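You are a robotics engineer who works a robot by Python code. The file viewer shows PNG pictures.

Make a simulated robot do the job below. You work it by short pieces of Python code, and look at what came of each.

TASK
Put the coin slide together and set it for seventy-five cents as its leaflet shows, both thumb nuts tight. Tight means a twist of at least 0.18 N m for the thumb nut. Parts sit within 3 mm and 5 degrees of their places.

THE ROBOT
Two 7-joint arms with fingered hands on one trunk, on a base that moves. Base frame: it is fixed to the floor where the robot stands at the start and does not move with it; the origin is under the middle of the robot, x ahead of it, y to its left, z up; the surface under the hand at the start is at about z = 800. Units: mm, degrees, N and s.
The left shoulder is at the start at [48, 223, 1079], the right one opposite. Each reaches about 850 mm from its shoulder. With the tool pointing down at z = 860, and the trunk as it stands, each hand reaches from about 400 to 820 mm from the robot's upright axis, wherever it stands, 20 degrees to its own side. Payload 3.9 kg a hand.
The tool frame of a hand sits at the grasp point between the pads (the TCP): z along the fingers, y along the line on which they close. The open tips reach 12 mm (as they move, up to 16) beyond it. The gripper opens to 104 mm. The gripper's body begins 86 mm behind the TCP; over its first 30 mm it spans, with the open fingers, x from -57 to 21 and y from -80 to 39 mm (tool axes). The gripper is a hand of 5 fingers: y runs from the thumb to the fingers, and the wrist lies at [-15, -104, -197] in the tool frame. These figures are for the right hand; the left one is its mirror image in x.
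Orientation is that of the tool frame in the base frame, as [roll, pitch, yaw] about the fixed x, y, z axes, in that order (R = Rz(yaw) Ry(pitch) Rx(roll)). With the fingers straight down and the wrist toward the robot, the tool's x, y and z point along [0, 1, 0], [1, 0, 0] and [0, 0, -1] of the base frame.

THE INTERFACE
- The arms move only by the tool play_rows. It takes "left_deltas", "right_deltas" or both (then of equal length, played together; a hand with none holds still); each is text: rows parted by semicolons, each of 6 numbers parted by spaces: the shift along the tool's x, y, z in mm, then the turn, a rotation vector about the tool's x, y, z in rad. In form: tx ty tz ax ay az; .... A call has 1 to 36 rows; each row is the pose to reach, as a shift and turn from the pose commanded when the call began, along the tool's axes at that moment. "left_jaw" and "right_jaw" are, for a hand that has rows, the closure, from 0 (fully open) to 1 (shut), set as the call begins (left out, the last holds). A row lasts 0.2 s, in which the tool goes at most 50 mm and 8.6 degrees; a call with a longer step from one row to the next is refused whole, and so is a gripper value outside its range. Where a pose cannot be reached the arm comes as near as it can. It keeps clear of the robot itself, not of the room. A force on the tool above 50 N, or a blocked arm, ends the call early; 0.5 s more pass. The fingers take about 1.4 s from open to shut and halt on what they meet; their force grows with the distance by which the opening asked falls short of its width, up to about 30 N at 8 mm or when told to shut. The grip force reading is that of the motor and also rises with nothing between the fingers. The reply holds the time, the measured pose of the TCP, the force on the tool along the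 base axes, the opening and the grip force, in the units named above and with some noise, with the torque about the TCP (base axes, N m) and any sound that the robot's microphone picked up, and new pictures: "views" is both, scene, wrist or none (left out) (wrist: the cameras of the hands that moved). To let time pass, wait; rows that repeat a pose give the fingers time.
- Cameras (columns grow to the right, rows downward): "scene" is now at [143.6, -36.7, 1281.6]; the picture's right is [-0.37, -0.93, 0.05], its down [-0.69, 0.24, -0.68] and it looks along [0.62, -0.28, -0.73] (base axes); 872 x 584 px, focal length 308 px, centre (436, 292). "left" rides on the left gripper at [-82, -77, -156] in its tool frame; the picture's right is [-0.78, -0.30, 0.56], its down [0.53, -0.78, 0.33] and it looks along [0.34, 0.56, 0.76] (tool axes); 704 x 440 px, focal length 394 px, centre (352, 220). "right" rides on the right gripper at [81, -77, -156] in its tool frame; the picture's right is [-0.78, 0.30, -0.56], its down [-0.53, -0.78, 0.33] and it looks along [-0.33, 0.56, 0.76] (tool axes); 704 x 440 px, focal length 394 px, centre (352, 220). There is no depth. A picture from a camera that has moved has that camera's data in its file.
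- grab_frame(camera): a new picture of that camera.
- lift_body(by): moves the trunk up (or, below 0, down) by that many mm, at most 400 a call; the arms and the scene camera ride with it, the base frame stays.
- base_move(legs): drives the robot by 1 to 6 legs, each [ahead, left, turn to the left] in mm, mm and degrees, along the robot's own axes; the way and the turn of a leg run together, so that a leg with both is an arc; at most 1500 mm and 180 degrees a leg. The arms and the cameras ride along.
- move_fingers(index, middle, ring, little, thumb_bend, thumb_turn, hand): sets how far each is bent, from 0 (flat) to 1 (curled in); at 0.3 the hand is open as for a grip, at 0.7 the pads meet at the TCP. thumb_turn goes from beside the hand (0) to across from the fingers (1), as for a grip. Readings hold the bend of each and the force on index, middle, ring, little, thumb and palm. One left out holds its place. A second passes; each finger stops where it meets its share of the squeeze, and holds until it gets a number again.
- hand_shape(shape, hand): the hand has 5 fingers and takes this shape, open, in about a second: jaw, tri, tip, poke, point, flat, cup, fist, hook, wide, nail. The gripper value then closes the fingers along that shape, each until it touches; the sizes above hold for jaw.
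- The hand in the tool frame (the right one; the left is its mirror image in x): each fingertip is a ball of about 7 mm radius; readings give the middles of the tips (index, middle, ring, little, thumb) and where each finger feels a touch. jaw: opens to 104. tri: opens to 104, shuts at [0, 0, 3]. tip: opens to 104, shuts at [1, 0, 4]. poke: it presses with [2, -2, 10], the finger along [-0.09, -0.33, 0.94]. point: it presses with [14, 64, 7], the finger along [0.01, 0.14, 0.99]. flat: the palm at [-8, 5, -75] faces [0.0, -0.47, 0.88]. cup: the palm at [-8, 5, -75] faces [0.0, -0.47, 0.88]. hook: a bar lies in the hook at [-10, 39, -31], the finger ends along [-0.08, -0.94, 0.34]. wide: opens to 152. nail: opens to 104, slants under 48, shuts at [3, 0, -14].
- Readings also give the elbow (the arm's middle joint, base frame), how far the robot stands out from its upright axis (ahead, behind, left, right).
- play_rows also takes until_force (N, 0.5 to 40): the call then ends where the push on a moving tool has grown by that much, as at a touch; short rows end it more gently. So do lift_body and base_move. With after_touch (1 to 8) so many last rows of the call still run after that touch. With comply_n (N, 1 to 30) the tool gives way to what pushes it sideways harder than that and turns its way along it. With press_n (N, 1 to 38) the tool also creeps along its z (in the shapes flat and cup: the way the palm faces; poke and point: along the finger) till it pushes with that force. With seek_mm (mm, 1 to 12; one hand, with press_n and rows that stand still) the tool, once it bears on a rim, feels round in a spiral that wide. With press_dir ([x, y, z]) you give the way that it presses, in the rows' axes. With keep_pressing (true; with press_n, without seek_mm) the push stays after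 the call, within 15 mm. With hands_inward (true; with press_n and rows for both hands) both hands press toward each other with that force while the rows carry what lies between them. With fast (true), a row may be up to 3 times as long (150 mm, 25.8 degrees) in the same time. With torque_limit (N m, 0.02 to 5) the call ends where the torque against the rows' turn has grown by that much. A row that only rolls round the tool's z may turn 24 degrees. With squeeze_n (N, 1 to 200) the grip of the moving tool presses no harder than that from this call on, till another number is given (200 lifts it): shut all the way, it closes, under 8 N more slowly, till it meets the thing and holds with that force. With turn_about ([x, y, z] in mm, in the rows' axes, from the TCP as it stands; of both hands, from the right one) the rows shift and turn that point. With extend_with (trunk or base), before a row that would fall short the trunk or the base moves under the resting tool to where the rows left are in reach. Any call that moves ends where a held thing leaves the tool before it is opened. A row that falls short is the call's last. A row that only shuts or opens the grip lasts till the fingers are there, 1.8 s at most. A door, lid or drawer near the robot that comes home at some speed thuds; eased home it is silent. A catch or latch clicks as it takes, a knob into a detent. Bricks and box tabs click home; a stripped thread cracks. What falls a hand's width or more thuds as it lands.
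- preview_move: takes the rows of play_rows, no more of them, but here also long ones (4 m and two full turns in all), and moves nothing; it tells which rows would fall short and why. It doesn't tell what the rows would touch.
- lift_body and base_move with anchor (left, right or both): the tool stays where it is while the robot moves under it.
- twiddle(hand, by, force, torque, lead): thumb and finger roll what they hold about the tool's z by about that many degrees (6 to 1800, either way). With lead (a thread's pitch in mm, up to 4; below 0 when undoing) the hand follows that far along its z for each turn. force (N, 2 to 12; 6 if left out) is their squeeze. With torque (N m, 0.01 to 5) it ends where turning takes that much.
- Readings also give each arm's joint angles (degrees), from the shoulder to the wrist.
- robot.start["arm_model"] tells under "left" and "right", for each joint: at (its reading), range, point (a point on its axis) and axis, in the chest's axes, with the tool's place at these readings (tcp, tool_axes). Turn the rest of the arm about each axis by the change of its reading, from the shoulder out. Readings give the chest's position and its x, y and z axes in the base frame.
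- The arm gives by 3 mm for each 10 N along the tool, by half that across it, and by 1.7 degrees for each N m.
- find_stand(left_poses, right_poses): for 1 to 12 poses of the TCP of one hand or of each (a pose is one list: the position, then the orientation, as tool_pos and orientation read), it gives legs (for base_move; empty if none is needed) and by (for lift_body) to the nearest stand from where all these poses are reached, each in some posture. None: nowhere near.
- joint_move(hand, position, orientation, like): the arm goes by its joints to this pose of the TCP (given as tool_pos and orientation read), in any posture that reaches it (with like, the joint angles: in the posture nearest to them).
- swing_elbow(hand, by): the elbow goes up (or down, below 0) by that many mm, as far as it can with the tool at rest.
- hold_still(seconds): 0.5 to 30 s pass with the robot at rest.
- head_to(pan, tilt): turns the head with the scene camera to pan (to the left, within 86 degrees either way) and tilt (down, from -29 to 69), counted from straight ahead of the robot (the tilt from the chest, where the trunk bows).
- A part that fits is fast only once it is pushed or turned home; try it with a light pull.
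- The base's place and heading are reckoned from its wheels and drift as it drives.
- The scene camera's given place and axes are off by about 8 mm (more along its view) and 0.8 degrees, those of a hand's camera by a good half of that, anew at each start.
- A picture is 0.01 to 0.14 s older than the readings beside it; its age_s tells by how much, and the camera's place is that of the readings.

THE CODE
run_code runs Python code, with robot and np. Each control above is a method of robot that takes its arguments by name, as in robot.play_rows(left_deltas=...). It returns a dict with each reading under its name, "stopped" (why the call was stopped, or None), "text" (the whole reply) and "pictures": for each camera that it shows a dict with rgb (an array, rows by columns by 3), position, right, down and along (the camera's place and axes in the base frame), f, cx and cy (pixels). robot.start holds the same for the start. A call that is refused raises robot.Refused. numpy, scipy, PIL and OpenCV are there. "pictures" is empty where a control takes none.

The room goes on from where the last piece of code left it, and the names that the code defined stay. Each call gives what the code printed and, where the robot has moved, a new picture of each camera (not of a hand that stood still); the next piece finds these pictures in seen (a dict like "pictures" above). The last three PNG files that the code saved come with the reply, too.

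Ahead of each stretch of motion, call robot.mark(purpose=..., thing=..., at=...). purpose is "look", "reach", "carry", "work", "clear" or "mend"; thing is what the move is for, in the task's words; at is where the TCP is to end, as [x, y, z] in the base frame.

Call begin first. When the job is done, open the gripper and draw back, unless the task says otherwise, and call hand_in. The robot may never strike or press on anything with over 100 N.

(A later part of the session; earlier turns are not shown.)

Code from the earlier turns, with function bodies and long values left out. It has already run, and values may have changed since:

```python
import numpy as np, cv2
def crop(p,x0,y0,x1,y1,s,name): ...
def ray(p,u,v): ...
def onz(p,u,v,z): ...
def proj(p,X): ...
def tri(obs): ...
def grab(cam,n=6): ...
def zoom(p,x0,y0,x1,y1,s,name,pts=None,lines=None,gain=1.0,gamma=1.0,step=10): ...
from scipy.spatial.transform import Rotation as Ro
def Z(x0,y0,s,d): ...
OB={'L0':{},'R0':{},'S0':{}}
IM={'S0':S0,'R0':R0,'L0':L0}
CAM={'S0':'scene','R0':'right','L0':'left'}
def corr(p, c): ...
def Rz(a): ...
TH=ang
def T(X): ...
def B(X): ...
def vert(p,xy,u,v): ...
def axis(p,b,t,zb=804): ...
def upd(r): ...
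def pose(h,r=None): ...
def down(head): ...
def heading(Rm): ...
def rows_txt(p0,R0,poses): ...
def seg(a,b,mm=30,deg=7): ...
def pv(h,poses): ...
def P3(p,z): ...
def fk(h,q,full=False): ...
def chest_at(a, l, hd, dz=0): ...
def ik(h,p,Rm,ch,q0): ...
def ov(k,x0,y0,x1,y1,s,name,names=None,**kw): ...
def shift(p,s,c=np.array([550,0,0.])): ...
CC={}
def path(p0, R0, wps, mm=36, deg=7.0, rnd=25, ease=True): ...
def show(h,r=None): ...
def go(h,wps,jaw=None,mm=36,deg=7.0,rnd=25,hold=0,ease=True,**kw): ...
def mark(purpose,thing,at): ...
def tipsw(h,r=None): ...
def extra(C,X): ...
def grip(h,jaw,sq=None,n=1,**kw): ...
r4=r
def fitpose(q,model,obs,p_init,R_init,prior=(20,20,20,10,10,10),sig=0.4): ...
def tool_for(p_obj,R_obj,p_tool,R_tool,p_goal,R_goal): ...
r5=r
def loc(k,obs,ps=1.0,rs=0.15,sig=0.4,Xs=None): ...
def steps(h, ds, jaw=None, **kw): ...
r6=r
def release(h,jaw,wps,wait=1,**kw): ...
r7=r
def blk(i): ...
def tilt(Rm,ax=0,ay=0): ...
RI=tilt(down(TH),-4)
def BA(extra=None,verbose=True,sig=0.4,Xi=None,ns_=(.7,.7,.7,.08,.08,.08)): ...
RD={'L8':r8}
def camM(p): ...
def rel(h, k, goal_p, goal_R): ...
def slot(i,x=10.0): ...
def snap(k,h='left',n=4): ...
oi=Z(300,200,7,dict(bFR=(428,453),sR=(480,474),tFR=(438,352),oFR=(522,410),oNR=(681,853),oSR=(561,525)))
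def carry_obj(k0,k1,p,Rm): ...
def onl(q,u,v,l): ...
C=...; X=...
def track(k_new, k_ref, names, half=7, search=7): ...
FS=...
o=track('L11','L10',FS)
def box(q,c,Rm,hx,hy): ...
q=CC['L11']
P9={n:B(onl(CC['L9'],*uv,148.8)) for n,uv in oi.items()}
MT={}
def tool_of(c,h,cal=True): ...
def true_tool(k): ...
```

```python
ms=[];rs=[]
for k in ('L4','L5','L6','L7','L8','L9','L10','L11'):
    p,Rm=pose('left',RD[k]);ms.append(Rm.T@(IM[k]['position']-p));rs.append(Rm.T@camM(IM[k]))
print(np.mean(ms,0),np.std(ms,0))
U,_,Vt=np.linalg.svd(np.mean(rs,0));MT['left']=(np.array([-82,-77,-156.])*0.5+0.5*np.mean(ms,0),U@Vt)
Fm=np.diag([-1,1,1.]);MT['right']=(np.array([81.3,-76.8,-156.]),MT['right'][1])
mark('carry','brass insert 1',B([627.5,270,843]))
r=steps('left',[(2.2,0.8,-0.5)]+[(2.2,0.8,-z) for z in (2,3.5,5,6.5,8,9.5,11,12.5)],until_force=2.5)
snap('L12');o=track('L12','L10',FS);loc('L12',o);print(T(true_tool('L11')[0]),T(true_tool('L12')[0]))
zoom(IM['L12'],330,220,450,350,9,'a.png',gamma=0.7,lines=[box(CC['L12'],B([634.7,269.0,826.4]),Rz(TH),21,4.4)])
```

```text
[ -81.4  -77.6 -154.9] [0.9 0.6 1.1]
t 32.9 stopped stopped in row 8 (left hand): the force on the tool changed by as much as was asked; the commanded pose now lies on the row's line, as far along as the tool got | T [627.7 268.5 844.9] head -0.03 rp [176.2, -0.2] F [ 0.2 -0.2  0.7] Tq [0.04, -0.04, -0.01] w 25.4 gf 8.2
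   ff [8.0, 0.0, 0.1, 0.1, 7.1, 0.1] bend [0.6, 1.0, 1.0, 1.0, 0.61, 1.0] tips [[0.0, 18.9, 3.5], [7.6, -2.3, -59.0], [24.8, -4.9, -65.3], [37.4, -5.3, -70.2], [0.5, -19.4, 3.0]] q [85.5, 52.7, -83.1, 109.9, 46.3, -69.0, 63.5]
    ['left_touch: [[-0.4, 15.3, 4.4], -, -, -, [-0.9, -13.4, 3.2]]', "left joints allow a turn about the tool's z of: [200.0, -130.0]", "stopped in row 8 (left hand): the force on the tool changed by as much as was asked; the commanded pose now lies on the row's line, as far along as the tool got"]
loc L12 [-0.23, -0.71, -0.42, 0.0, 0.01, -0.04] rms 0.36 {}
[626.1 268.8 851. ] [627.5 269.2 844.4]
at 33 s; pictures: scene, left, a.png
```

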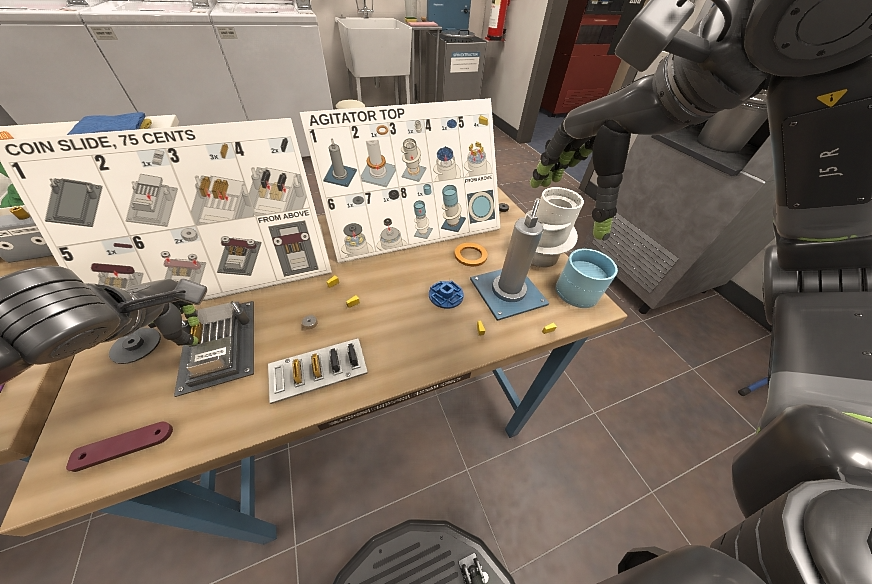

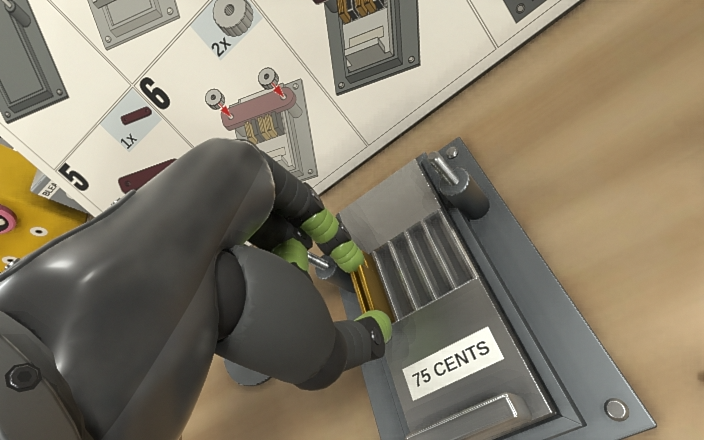

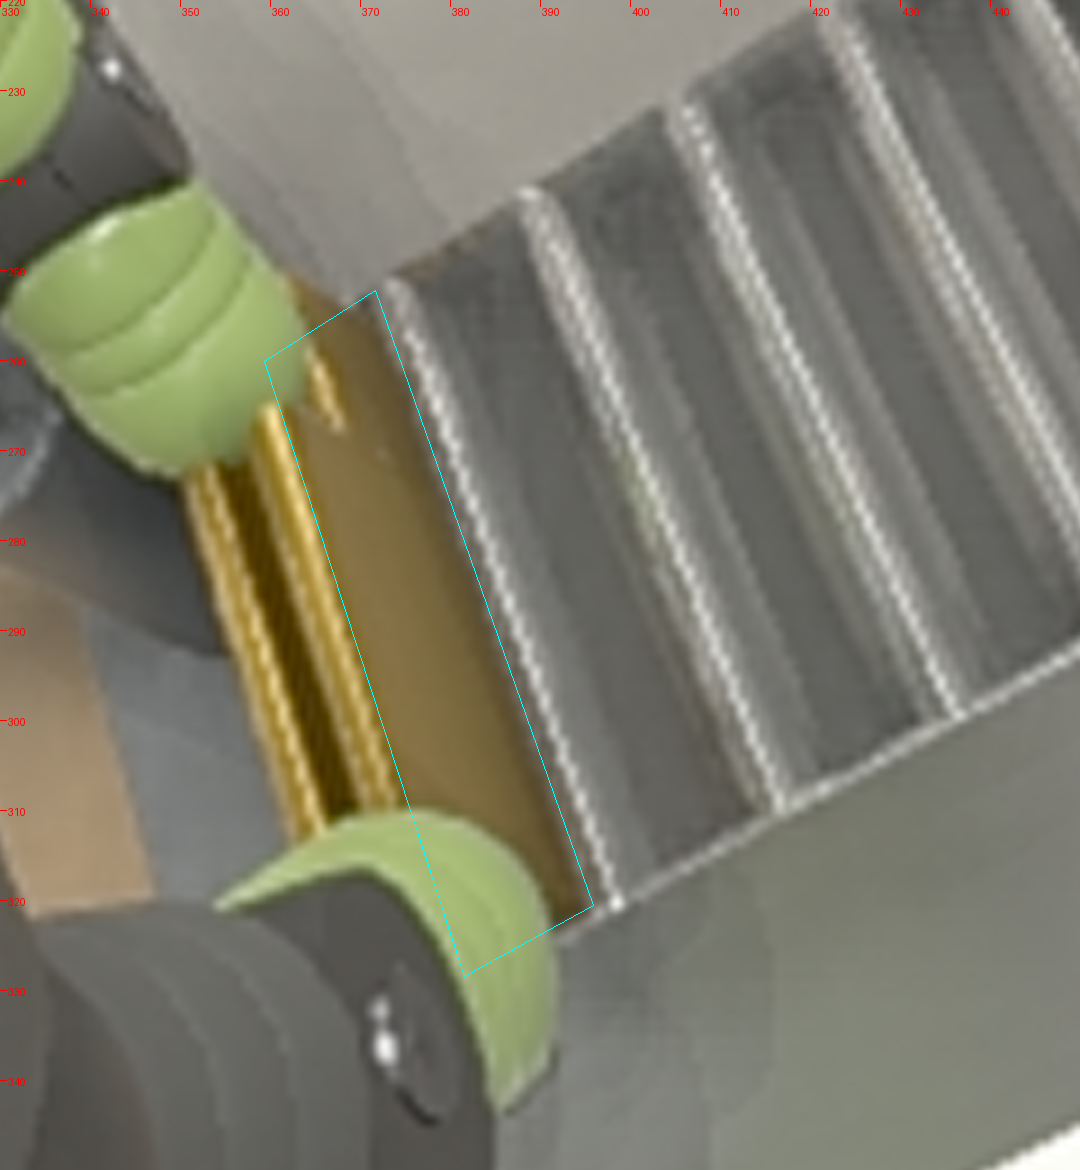

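```python
EST={'left':true_tool('L12')}
def mv(h,wps,jaw=None,wait=0,hold=0,mm=30,deg=7.0,rnd=24,ease=True,**kw):
    p0,R0_=EST[h];U,_,Vt=np.linalg.svd(R0_);R0_=U@Vt
    ps=[(p0,R0_)]*wait+path(p0,R0_,wps,mm,deg,rnd,ease);ps+=[ps[-1]]*hold
    a={h+'_deltas':rows_txt(p0,R0_,ps)}
    if jaw is not None: a[h+'_jaw']=float(jaw)
    r=upd(robot.play_rows(**a,**kw));show(h)
    EST[h]=pose(h) if r['stopped'] else ps[-1]
    return r
b=blk(2);gp=P3(b+B([-0.2,0.3,0]),b[2]+1.3);print(T(gp))
p0,R0_=EST['left']
mark('clear','brass insert 1',P3(p0,885))
r=grip('left',0.63)
mark('reach','brass insert 2',gp)
r=mv('left',[(P3(p0,885),RI),(P3(gp,875),RI),(P3(gp,843),RI)])
snap('L13')
HS=['hFL','hFR','hNR','hs1','hs2','nut1']+['%s%d%s'%(a,i,c) for i in (3,4,5) for a,c in (('b','NL'),('b','NR'),('t','FL'),('t','FR'))]
o=track('L13','L8',HS);print(list(o));loc('L13',o);print(T(true_tool('L13')[0]))
zoom(IM['L13'],290,200,470,380,7,'a.png',gamma=0.8,pts=proj(CC['L13'],np.array([X[n] for n in X if n[:2] in('b2','t2')])))
```

```text
[508.8 122.2 830. ]
t 34.4 stopped None | T [627.6 268.6 844.7] head -0.03 rp [176.2, -0.2] F [ 0.3  0.3 -0.2] Tq [-0.0, 0.05, 0.0] w 39.1 gf 0.1
   ff [0.0, 0.1, 0.0, 0.1, 0.0, 0.0] bend [0.55, 0.93, 0.96, 0.97, 0.55, 1.0] tips [[0.2, 25.8, 3.7], [8.0, -3.8, -47.8], [24.9, -8.8, -56.3], [37.7, -7.4, -62.8], [0.1, -26.9, 3.2]] q [85.5, 52.7, -83.1, 109.9, 46.3, -69.0, 63.5]
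    ['left_mean force: [-0.14, 0.12, 0.42]', 'right_mean force: [-0.18, 0.08, 0.09]', "left joints allow a turn about the tool's z of: [200.0, -130.0]"]
t 37.0 stopped None | T [510.1 122.6 845.2] head -0.03 rp [176.2, -0.2] F [-0.2  0.1  0.4] Tq [-0.02, 0.01, -0.02] w 39.1 gf 0.1
   ff [0.1, 0.0, 0.0, 0.0, 0.1, 0.0] bend [0.55, 0.93, 0.95, 0.96, 0.55, 1.0] tips [[0.2, 25.8, 3.7], [8.1, -4.6, -47.0], [24.9, -5.5, -55.0], [37.0, -7.6, -61.5], [0.1, -26.9, 3.2]] q [85.1, 33.1, -87.1, 128.1, 38.5, -95.5, 91.0]
    ["left joints allow a turn about the tool's z of: [250.0, -80.0]"]
['hFL', 'hFR', 'hs1', 'hs2', 'nut1', 't3FL', 't3FR', 'b4NL', 'b4NR', 't4FL', 't4FR', 'b5NR', 't5FL', 't5FR']
loc L13 [-1.17, 0.46, -0.26, 0.01, 0.4, 0.02] rms 1.68 {'hs2': [1.1, 0.8], 'b4NL': [-1.7, 1.6], 'b4NR': [-8.2, -1.7]}
[510.5 122.1 843.8]
at 37 s; pictures: scene, left, a.png
```

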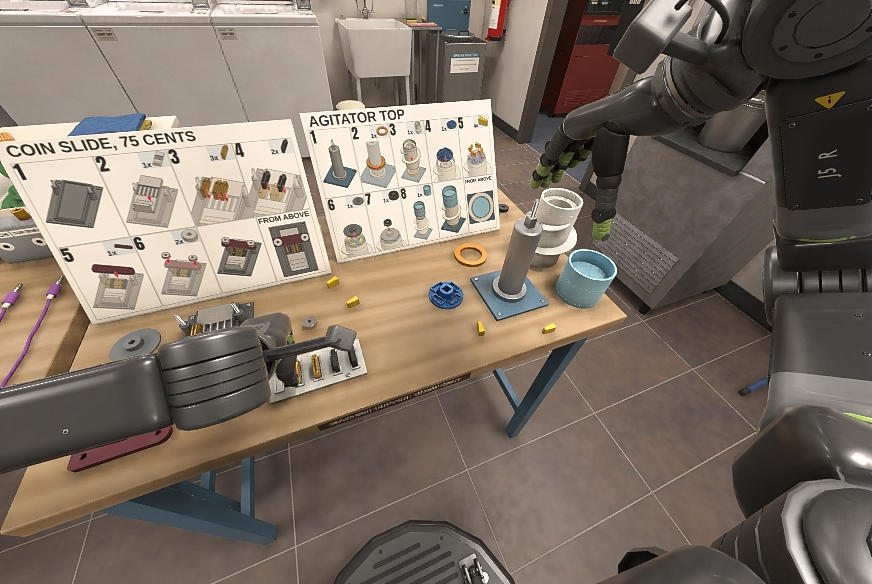

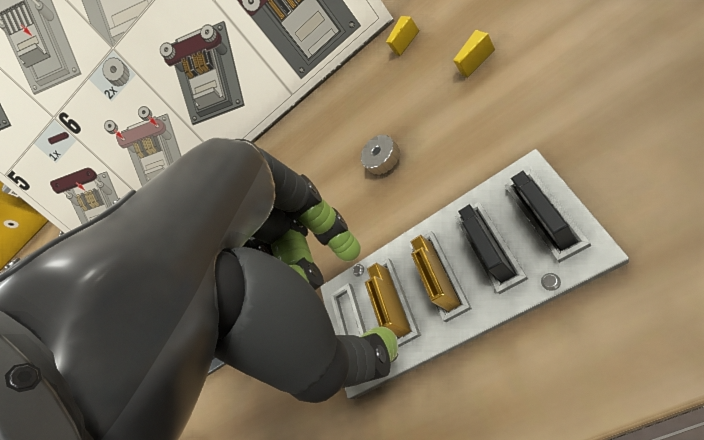

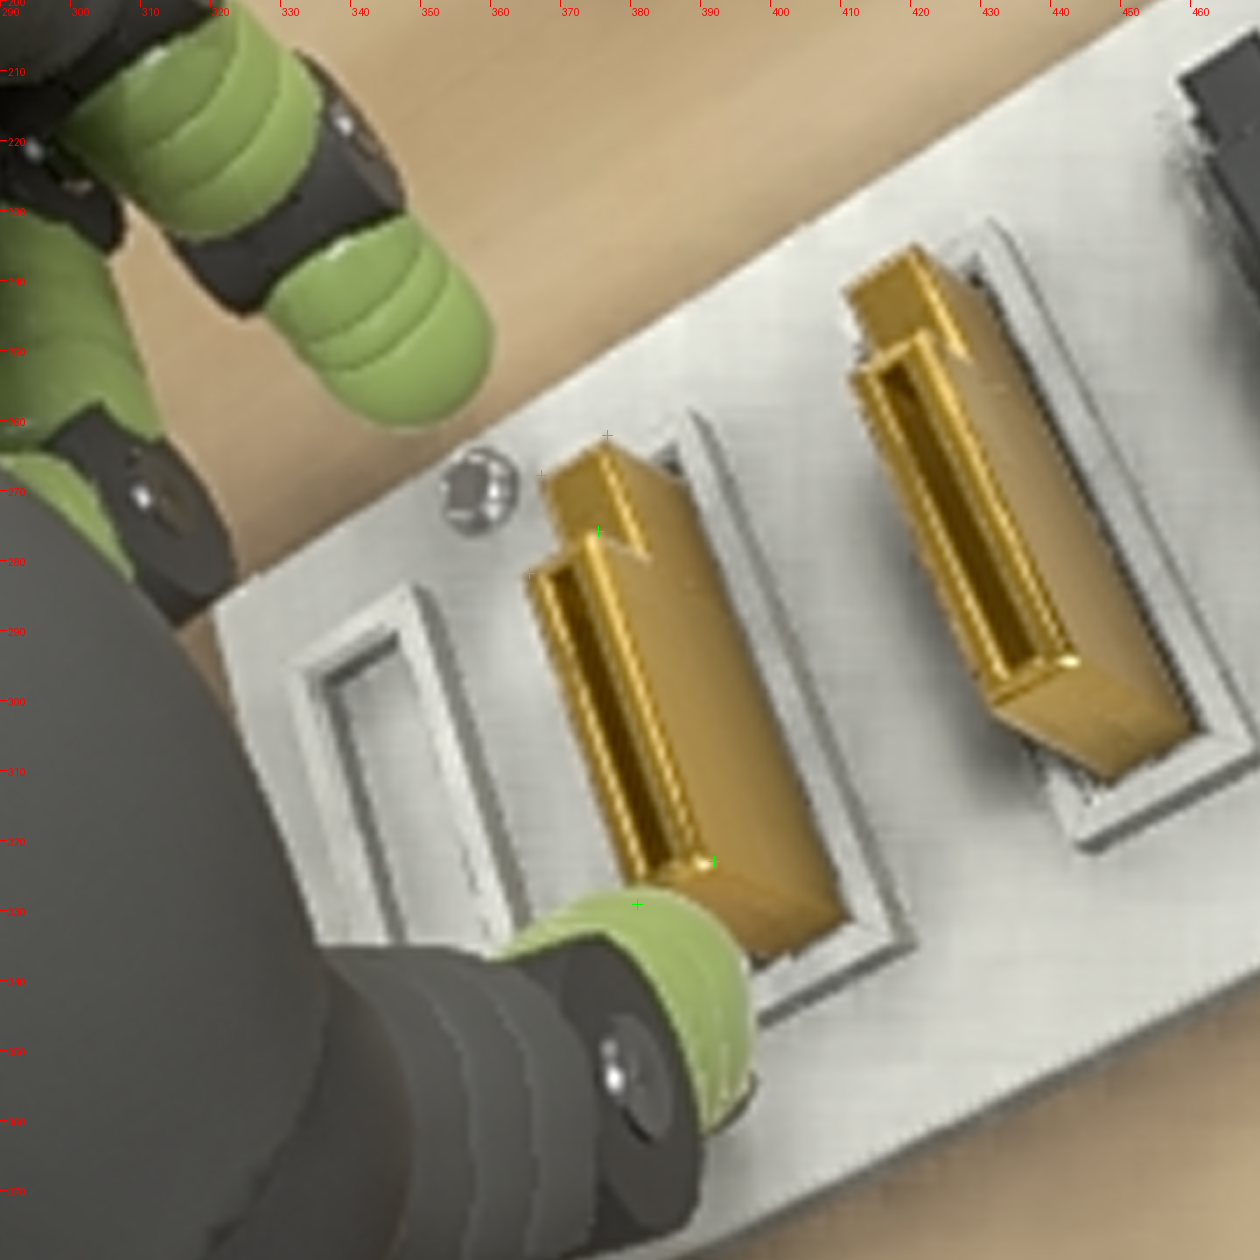

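```python
def locr(k,o,**kw):
    q=loc(k,o,**kw)
    for it in range(3):
        bad=[n for n in o if np.abs(proj(q,X[n])-o[n]).max()>1.3]
        if not bad: break
        w=max(bad,key=lambda n:np.abs(proj(q,X[n])-o[n]).max());o={n:v for n,v in o.items() if n!=w};q=loc(k,o,**kw)
    return q
o={n:v for n,v in o.items() if n not in('b4NL','b4NR')};o['hNR']=(628.3,259.0)
o.update(Z(290,200,7,dict(b2FL=(526,574),b2FR=(596,533),b2NR=(711,862),t2FL=(540,483),t2FR=(607,439),b3FL=(849,376),b3FR=(923,331),b3NL=(990,707),b3NR=(1077,660))))
locr('L13',o);OB['L13']=o
for k in ('L8','L9'): print(k,T(true_tool(k)[0]-blk(1)))
print('now',T(true_tool('L13')[0]-blk(2)))
GO=true_tool('L9')[0]-blk(1)+B([0.7,-0.3,0.2]);print(T(GO))
EST['left']=true_tool('L13')
r=mv('left',[(blk(2)+GO,RI)],mm=8)
r=grip('left',1.0,8)
snap('L14');o=track('L14','L13',list(OB['L13']));o={n:v for n,v in o.items() if n[1]!='2' or n[0]=='h'};locr('L14',o);print(T(true_tool('L14')[0]-blk(2)))
zoom(IM['L14'],300,200,480,380,7,'a.png',gamma=0.8,pts=list(oi.values()))
```

```text
loc L13 [0.15, 0.21, -0.41, -0.03, 0.1, -0.01] rms 0.43 {'hs2': [0.5, 1.2], 'b5NR': [-1.3, -0.1]}
L8 [ 0.5 -1.2 16.2]
L9 [-0.3  0.6  0.7]
now [ 1.5 -0.2 15. ]
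[0.4 0.3 0.9]
t 38.1 stopped None | T [509.7 122.  828. ] head -0.01 rp [175.6, 0.0] F [ 0.3  0.3 -0.2] Tq [-0.02, -0.03, 0.0] w 39.1 gf 0.1
   ff [0.0, 0.1, 0.0, 0.0, 0.1, 0.1] bend [0.55, 0.93, 0.95, 0.96, 0.55, 1.0] tips [[0.2, 25.8, 3.7], [8.1, -4.6, -47.0], [24.9, -5.5, -55.0], [37.0, -7.6, -61.5], [0.1, -26.9, 3.2]] q [83.1, 33.4, -88.7, 128.1, 35.2, -94.5, 91.8]
    ["left joints allow a turn about the tool's z of: [250.0, -80.0]"]
t 39.3 stopped None | T [508.  122.5 829.6] head 0.09 rp [175.7, 0.0] F [0.7 0.3 1.7] Tq [0.02, -0.06, 0.03] w 31.0 gf 5.0
   ff [3.3, 0.1, 0.0, 0.0, 2.7, 0.0] bend [0.56, 0.94, 0.95, 0.97, 0.61, 1.0] tips [[-0.1, 24.9, 3.9], [7.5, -3.1, -48.0], [24.6, -7.0, -56.1], [35.4, -8.3, -62.4], [0.1, -19.2, 3.5]] q [83.1, 33.4, -88.6, 128.2, 35.2, -94.6, 91.8]
    ['left_mean force: [-0.25, -0.21, 0.38]', 'left_touch: [[-2.7, 26.3, 10.5], -, -, -, [-0.3, -13.2, 3.2]]', 'right_mean force: [0.21, -0.02, 0.04]', "left joints allow a turn about the tool's z of: [250.0, -80.0]"]
loc L14 [-0.44, 0.84, 0.1, -0.02, 0.03, 0.02] rms 0.45 {'hs2': [0.4, 1.3], 'b5NR': [-1.1, -0.2]}
loc L14 [-0.43, 0.83, 0.26, -0.02, 0.03, 0.01] rms 0.38 {}
[-0.5  0.2 -1. ]
at 39 s; pictures: scene, left, a.png
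```

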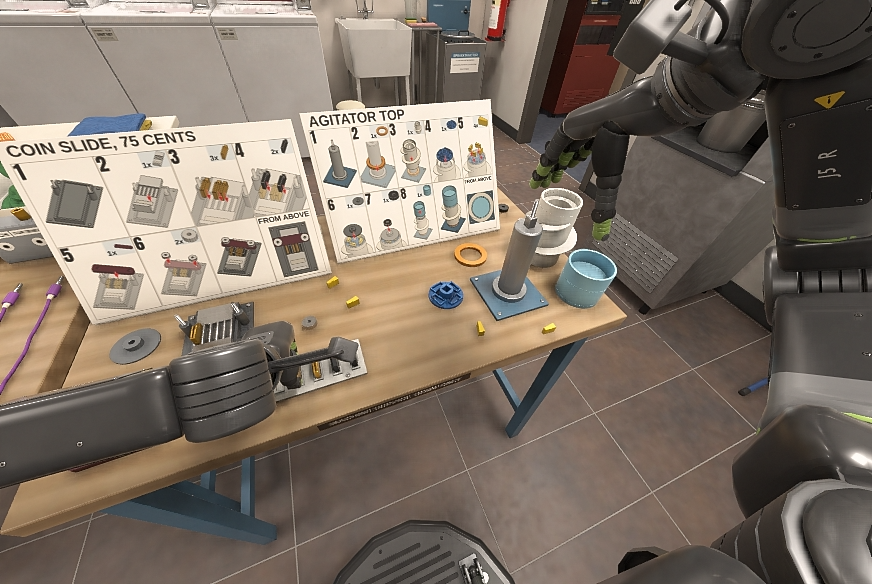

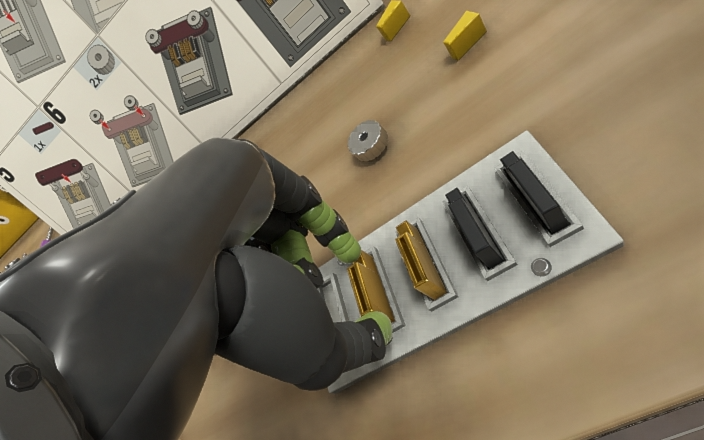

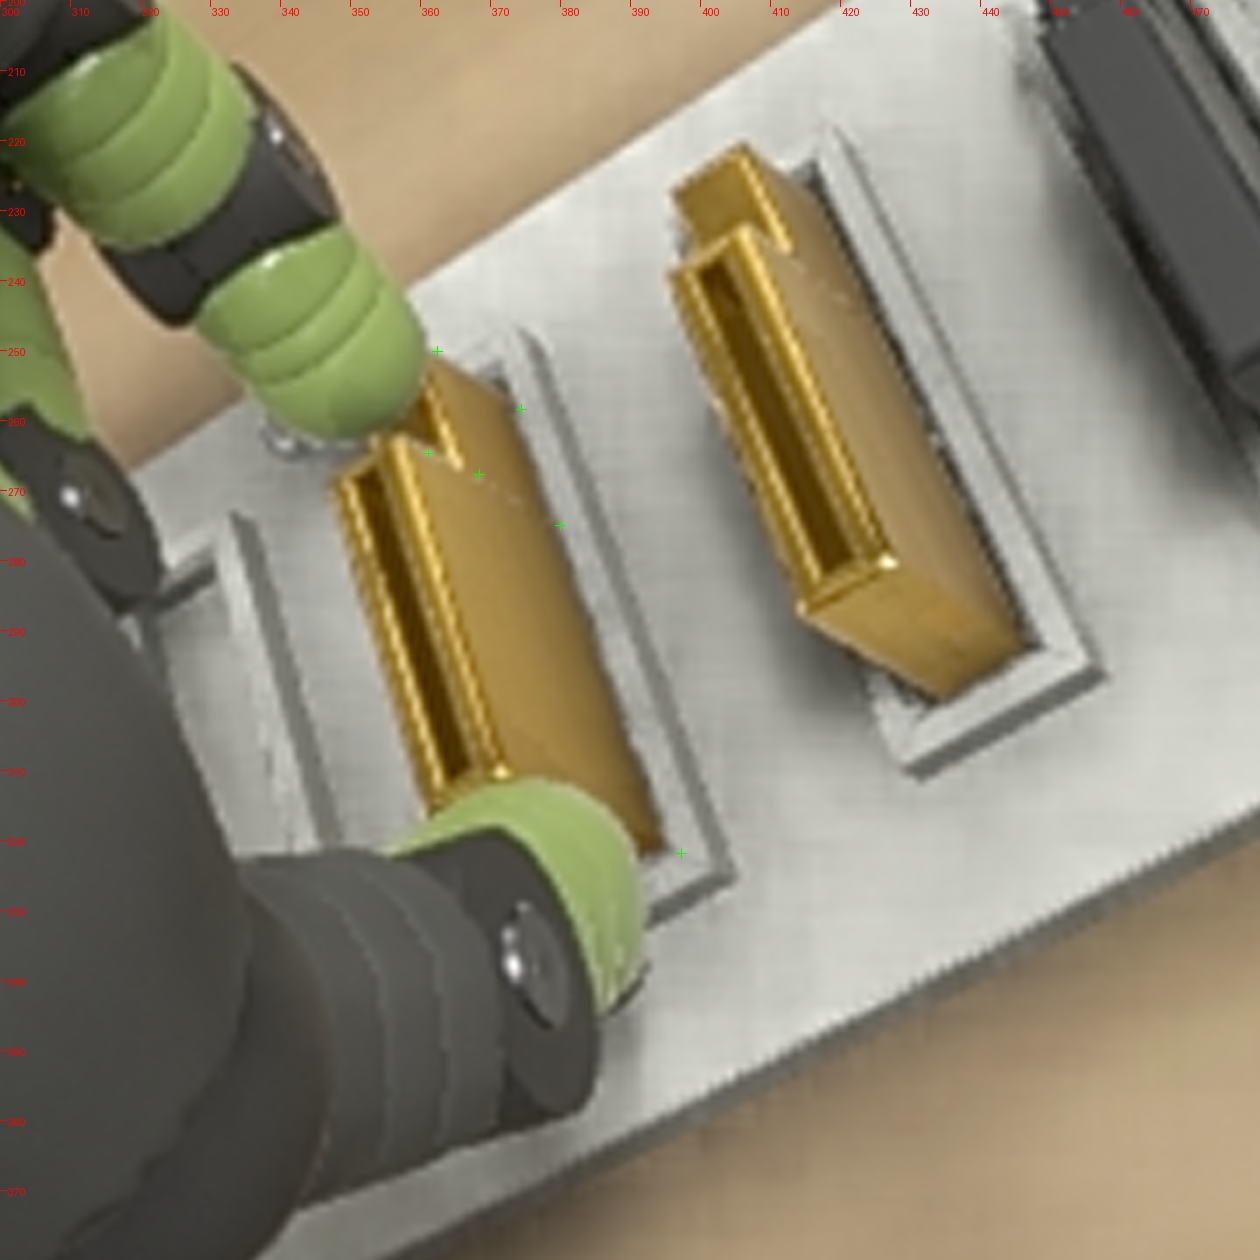

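```python
mark('mend','brass insert 2',blk(2)+GO)
r=steps('left',[(0.8,0.1,1.8)]*2,jaw=0.64)
def relocate(k,ref,excl=(),h='left'):
    snap(k,h);o=track(k,ref,[n for n in OB[ref] if n in X and not any(n.startswith(e) for e in excl)]);locr(k,o);EST[h]=true_tool(k);return o
o=relocate('L15','L13',excl=('b2','t2'));print(T(EST['left'][0]-blk(2)),Ro.from_matrix(EST['left'][1]).as_euler('xyz',degrees=True))
zoom(IM['L15'],300,200,480,380,7,'a.png',gamma=0.8,pts=list(oi.values()))
```

```text
t 40.2 stopped None | T [509.6 121.5 830.3] head -0.02 rp [175.8, -0.1] F [ 0.1 -0.  -0.8] Tq [0.01, 0.0, 0.03] w 35.1 gf 0.1
   ff [0.0, 0.1, 0.1, 0.0, 0.1, 0.1] bend [0.55, 0.93, 0.95, 0.97, 0.56, 1.0] tips [[0.1, 25.1, 3.4], [7.5, -3.1, -48.0], [23.9, -6.9, -54.7], [35.4, -8.3, -62.4], [-0.1, -27.1, 3.4]] q [83.3, 33.4, -88.4, 128.0, 35.6, -94.5, 91.5]
    ["left joints allow a turn about the tool's z of: [250.0, -80.0]"]
loc L15 [-0.17, 0.0, -0.7, -0.02, 0.1, -0.07] rms 0.49 {'hs2': [0.7, 1.3], 'b5NR': [-1.3, -0.4]}
loc L15 [-0.17, 0.02, -0.49, -0.01, 0.11, -0.08] rms 0.41 {'b5NR': [-1.0, -0.3]}
[0.9 0.3 0.8] [175.8  -0.   65.6]
at 40 s; pictures: scene, left, a.png
```

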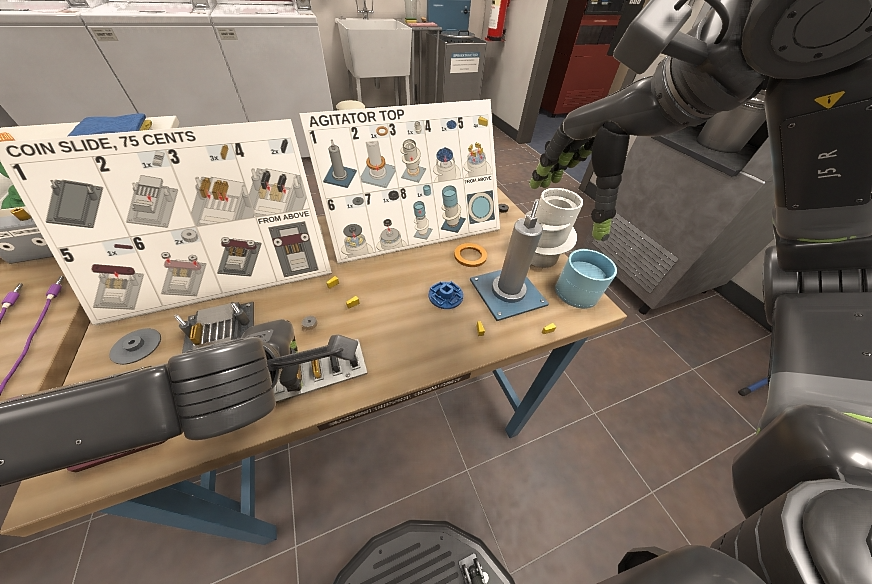

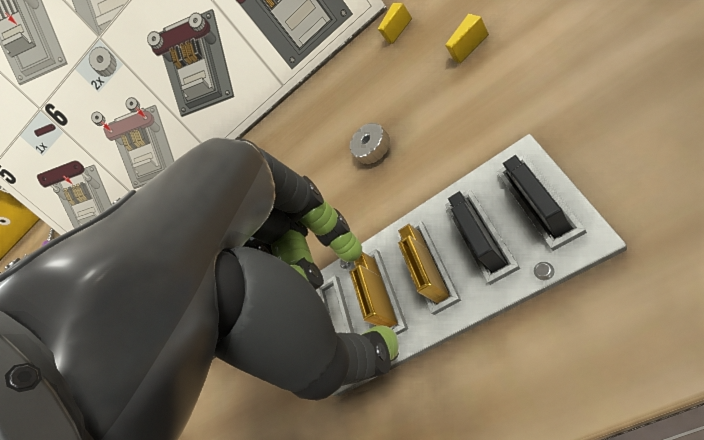

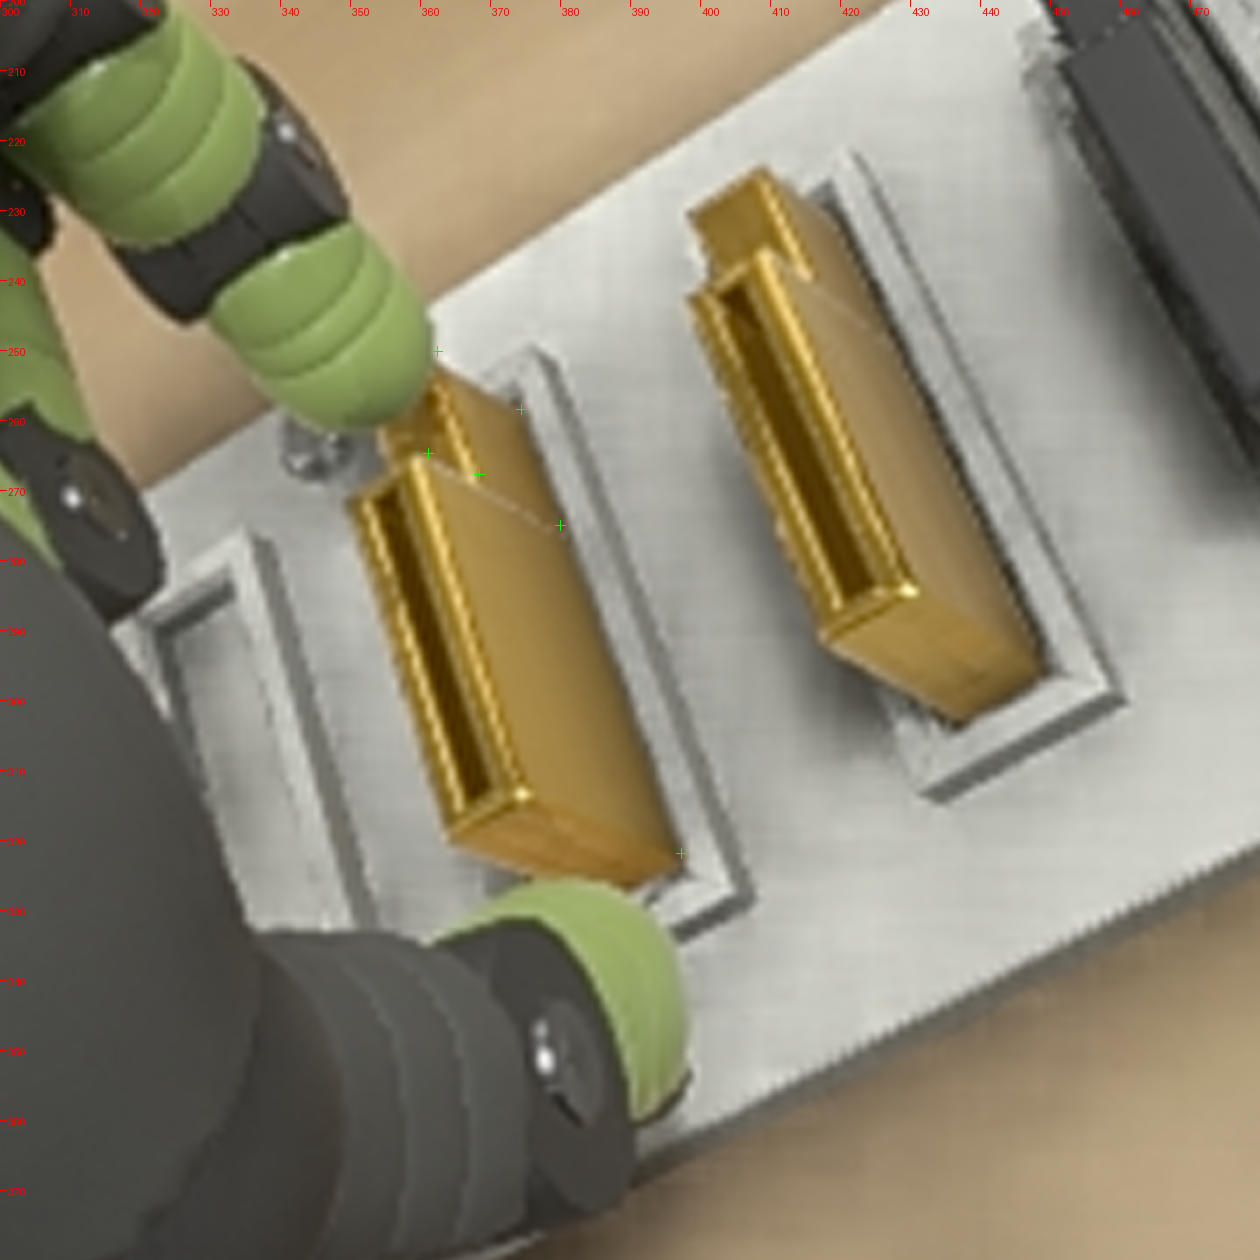

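```python
mark('reach','brass insert 2',blk(2)+GO)
r=grip('left',1.0,8)
o=relocate('L16','L13',excl=('b2','t2'));print(T(EST['left'][0]-blk(2)))
zoom(IM['L16'],300,200,480,380,7,'a.png',gamma=0.8,pts=list(oi.values()))
```

```text
t 41.6 stopped None | T [509.3 121.4 830.3] head -0.02 rp [175.8, -0.1] F [ 0.5 -0.2  0.5] Tq [-0.0, 0.01, 0.0] w 23.4 gf 7.9
   ff [7.4, 0.0, 0.0, 0.0, 7.2, 0.1] bend [0.61, 0.96, 0.98, 0.99, 0.61, 1.0] tips [[-0.3, 17.9, 4.1], [7.6, -4.7, -52.3], [24.1, -7.3, -60.2], [36.6, -7.2, -66.7], [-0.2, -20.1, 3.2]] q [83.3, 33.4, -88.4, 128.0, 35.5, -94.6, 91.6]
    ['left_mean force: [0.06, -0.11, 0.36]', 'left_touch: [[-0.1, 13.6, 4.5], -, -, -, [-0.7, -15.0, 2.7]]', 'right_mean force: [-0.21, -0.22, 0.07]', "left joints allow a turn about the tool's z of: [250.0, -80.0]"]
loc L16 [-0.15, -0.02, -0.73, -0.02, 0.1, -0.07] rms 0.51 {'hs2': [0.3, 1.4], 'b5NR': [-1.4, -0.5]}
loc L16 [-0.14, -0.02, -0.55, -0.01, 0.11, -0.09] rms 0.43 {'b5NR': [-1.2, -0.4]}
[0.5 0.2 0.7]
at 42 s; pictures: scene, left, a.png
```

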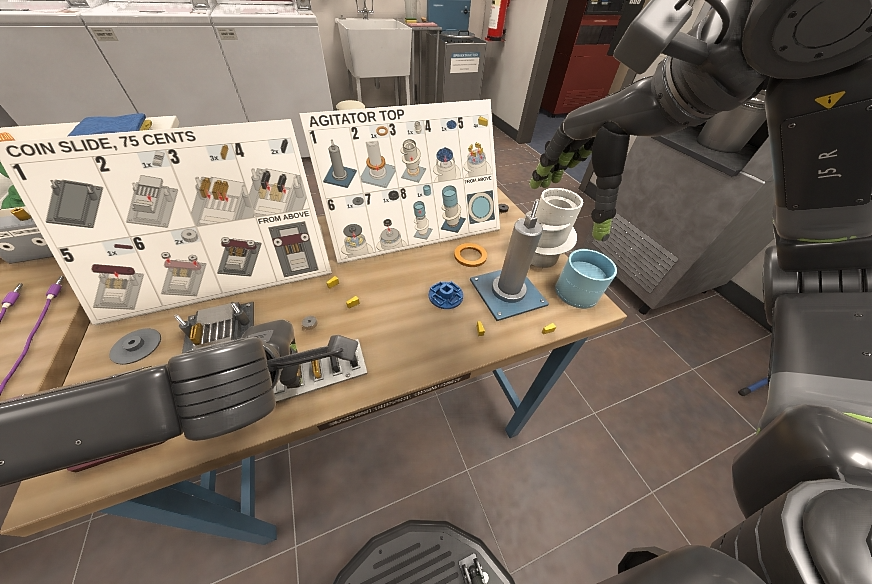

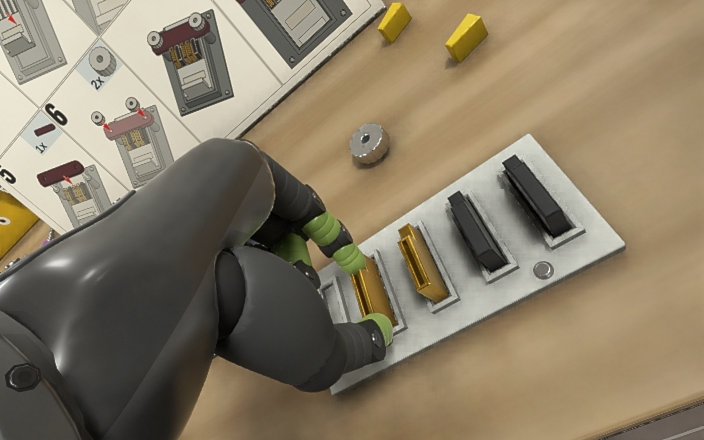

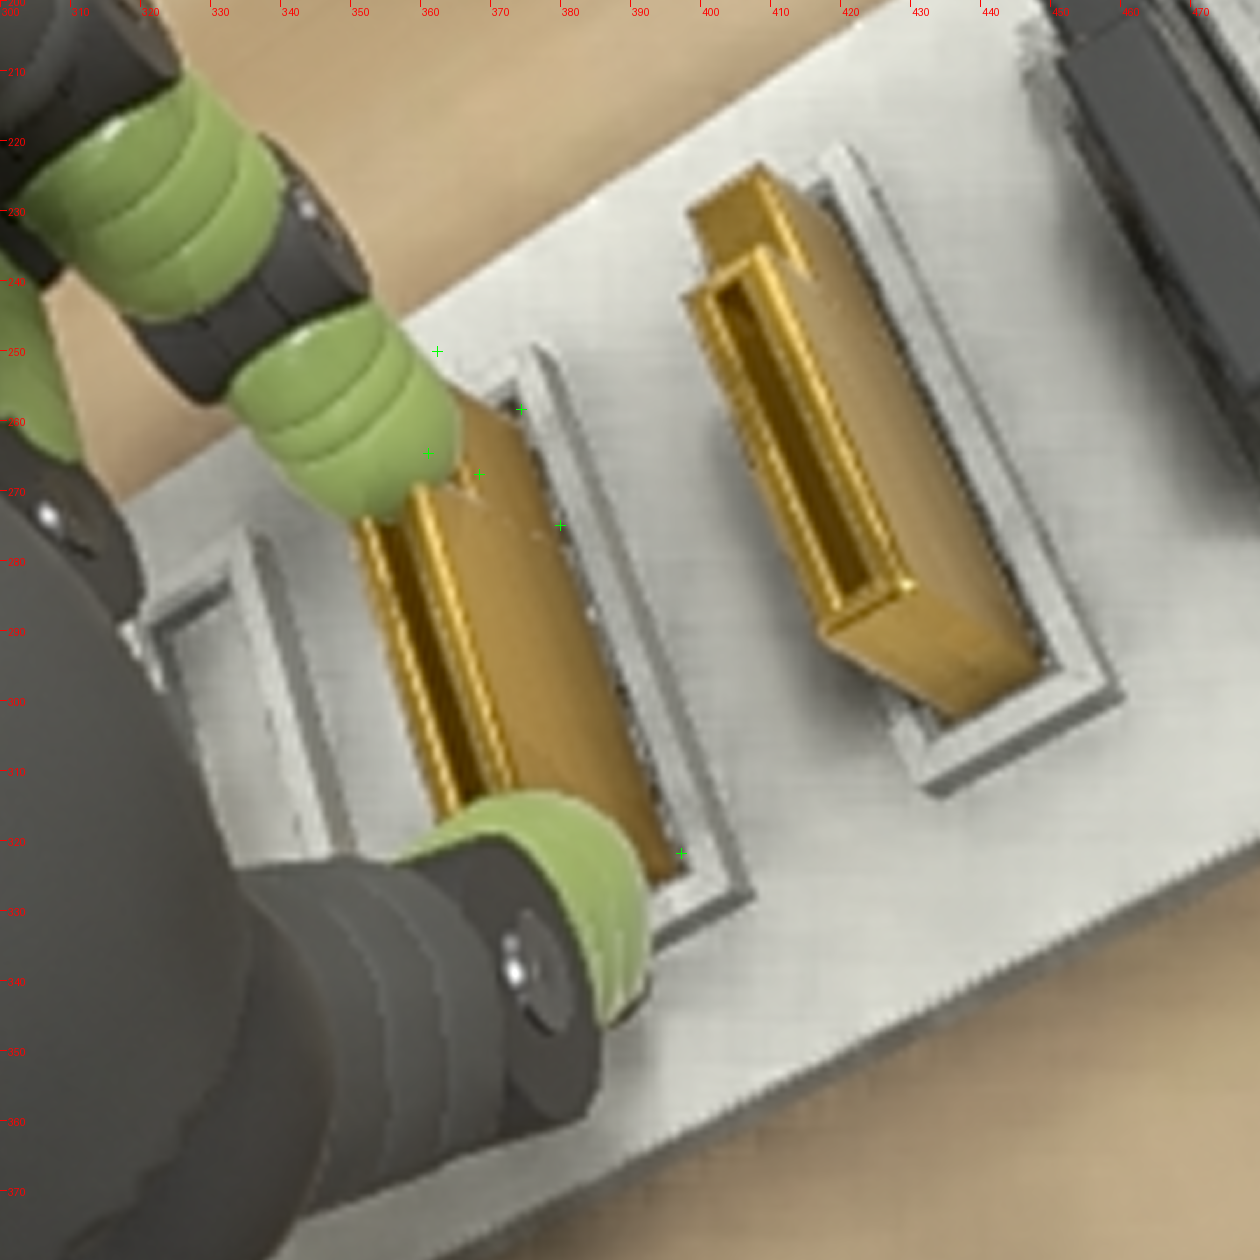

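```python
p0,R0_=EST['left'];tg=B([629.3,247.6,854])
mark('carry','brass insert 2',P3(tg,844.5))
r=mv('left',[(P3(p0,875),RI),(P3(tg,882),RI),(tg,RI)],mm=28)
snap('L17');o=track('L17','L10',FS);locr('L17',o);EST['left']=true_tool('L17');print(T(EST['left'][0]))
def slotbox(k,i): return box(CC[k],B([634.7,247.2+(3-i)*10.9,826.4]),Rz(TH),21,4.4)
zoom(IM['L17'],320,220,450,350,9,'a.png',gamma=0.7,lines=[slotbox('L17',3)])
```

```text
t 44.1 stopped None | T [630.7 248.2 853.8] head -0.02 rp [175.8, -0.1] F [-0.2  0.4 -0.2] Tq [0.01, 0.03, 0.01] w 22.6 gf 8.0
   ff [7.5, 0.0, 0.0, 0.1, 7.5, 0.1] bend [0.61, 1.0, 1.0, 1.0, 0.61, 1.0] tips [[-0.3, 17.9, 4.1], [7.3, -2.3, -57.6], [24.0, -4.4, -65.8], [37.3, -6.2, -71.0], [-0.2, -20.1, 3.2]] q [85.7, 49.5, -81.9, 109.7, 45.8, -71.8, 65.0]
    ['left_touch: [[0.1, 13.0, 3.7], -, -, -, [0.1, -15.1, 3.4]]', "left joints allow a turn about the tool's z of: [200.0, -130.0]"]
loc L17 [0.17, -0.34, 1.24, -0.03, 0.08, -0.26] rms 0.73 {'F12': [2.4, 2.2]}
loc L17 [0.37, -0.39, 1.05, -0.02, 0.02, -0.21] rms 0.38 {}
[630.1 248.3 853.5]
at 44 s; pictures: scene, left, a.png
```

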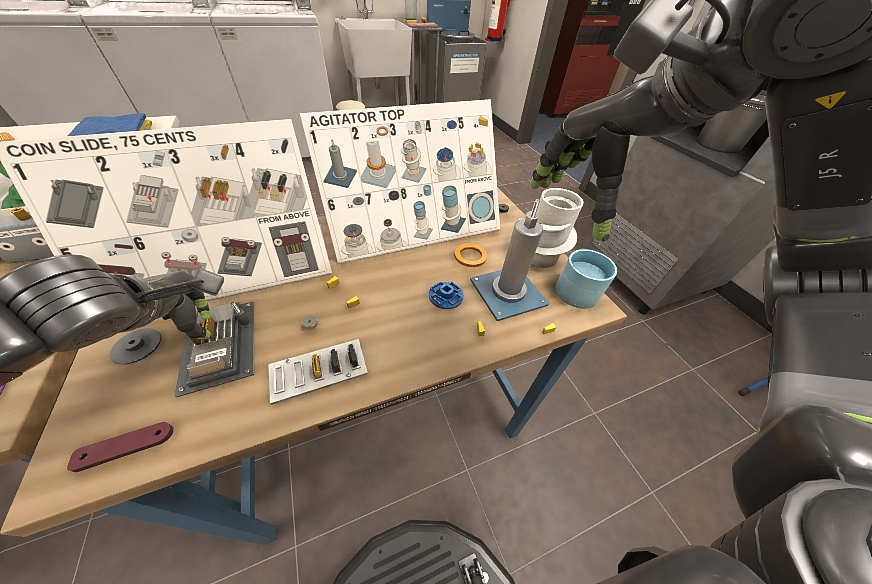

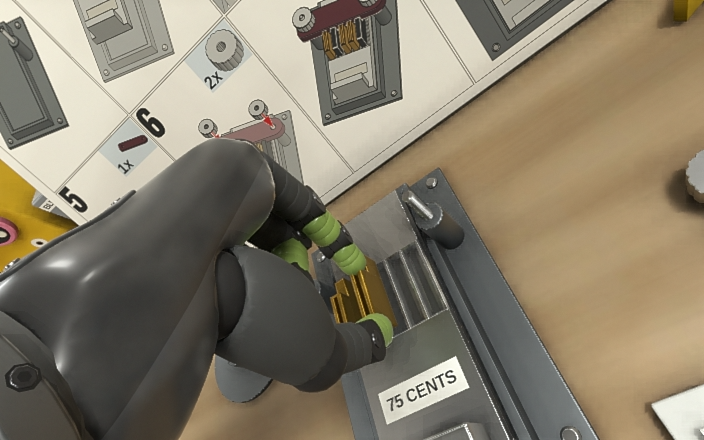

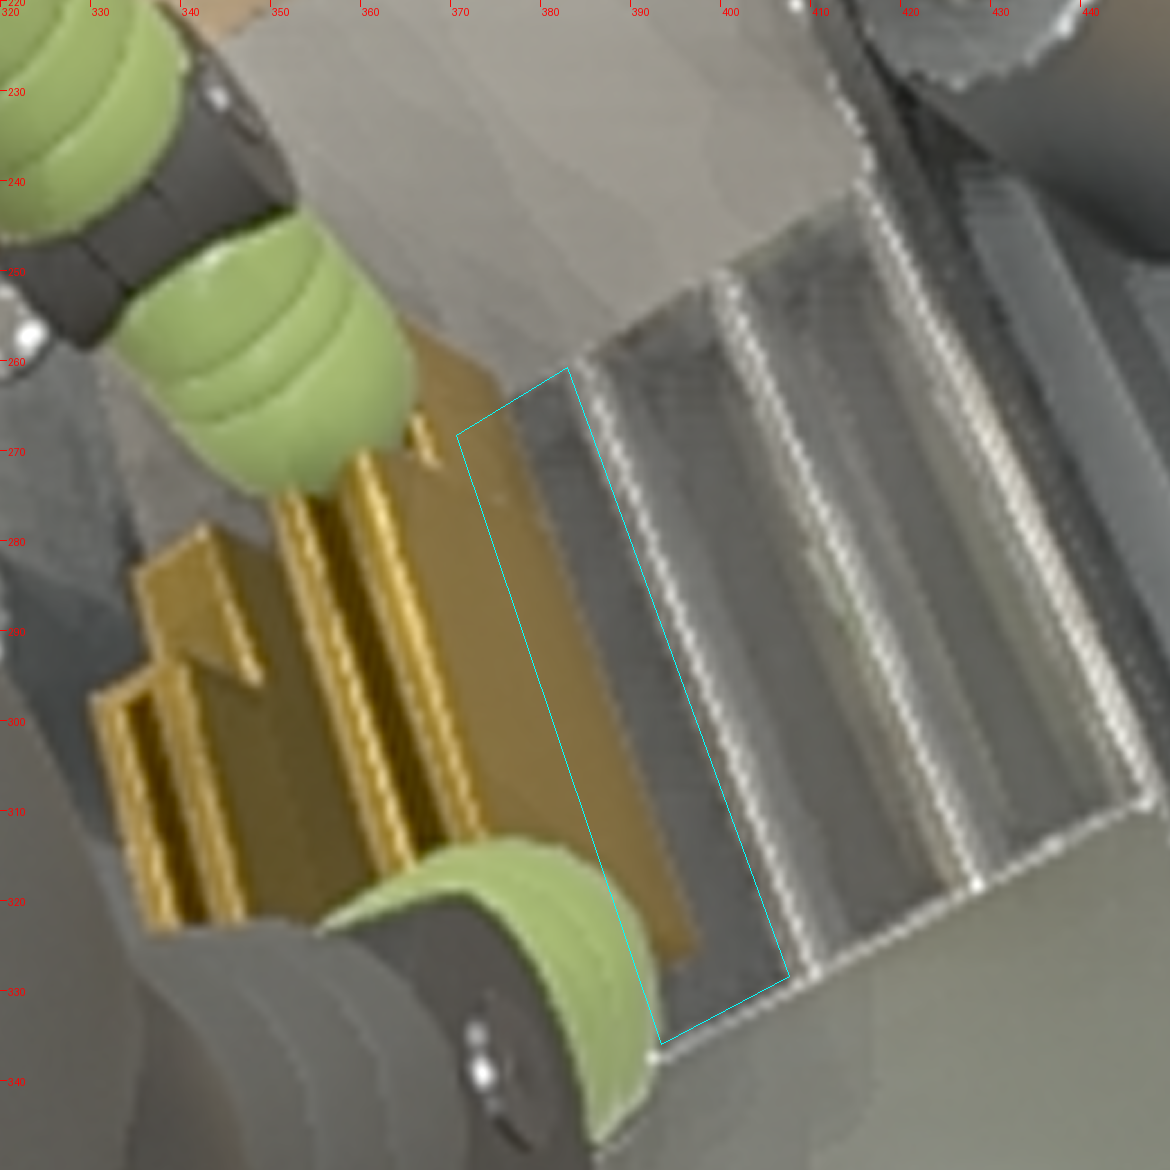

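```python
def foot(k,uvF,uvN,zg,i):
    z=808.8+(true_tool(k)[0][2]-zg)
    f=T(onz(CC[k],*uvF,z));n=T(onz(CC[k],*uvN,z));m=(f+n)/2
    d=np.array([634.2,247.2+(3-i)*10.9-3.3])-m[:2]
    print('foot',f,n,'yaw',round(np.degrees(np.arctan2(f[1]-n[1],f[0]-n[0])),2),'delta',d);return d
zg=true_tool('L16')[0][2]
d=foot('L17',(320+497/9,220+378/9),(320+699/9,220+947/9),zg,3)
def insert(d,k,ref='L10',depth=14):
    z0=EST['left'][0][2]
    r=steps('left',[(d[0],d[1],-0.5)]+[(d[0],d[1],-z) for z in np.arange(2,depth+.1,1.5)],until_force=2.5)
    snap(k);o=track(k,ref,FS);locr(k,o);EST['left']=true_tool(k);print('tool',T(EST['left'][0]),'rise since grip',round(EST['left'][0][2]-zg,1))
if np.abs(d).max()<3:
    insert(d,'L18')
    zoom(IM['L18'],320,220,450,350,9,'a.png',gamma=0.7,lines=[slotbox('L18',3)])
```

```text
foot [653.6 244.8 832.9] [615.  244.6 832.9] yaw 0.28 delta [-0.1 -0.8]
t 46.7 stopped stopped in row 10 (left hand): the force on the tool changed by as much as was asked; the commanded pose now lies on the row's line, as far along as the tool got | T [629.2 246.7 844.9] head -0.02 rp [175.8, -0.1] F [ 0.2 -0.4  0.2] Tq [-0.01, -0.0, 0.03] w 22.5 gf 7.5
   ff [8.5, 0.1, 0.1, 0.0, 7.7, 0.0] bend [0.61, 1.0, 1.0, 1.0, 0.61, 1.0] tips [[0.5, 17.2, 3.6], [7.3, -2.3, -57.6], [24.0, -4.4, -65.8], [37.3, -6.2, -71.0], [0.5, -20.4, 2.9]] q [84.5, 49.5, -82.1, 109.7, 44.5, -71.2, 65.6]
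    ['left_touch: [[0.0, 13.6, 4.7], -, -, -, [0.1, -15.1, 2.7]]', "left joints allow a turn about the tool's z of: [200.0, -130.0]", "stopped in row 10 (left hand): the force on the tool changed by as much as was asked; the commanded pose now lies on the row's line, as far along as the tool got"]
loc L18 [0.17, -0.49, 1.45, 0.04, -0.04, -0.26] rms 0.38 {}
tool [628.7 247.6 844.3] rise since grip 14.9
at 47 s; pictures: scene, left, a.png
```

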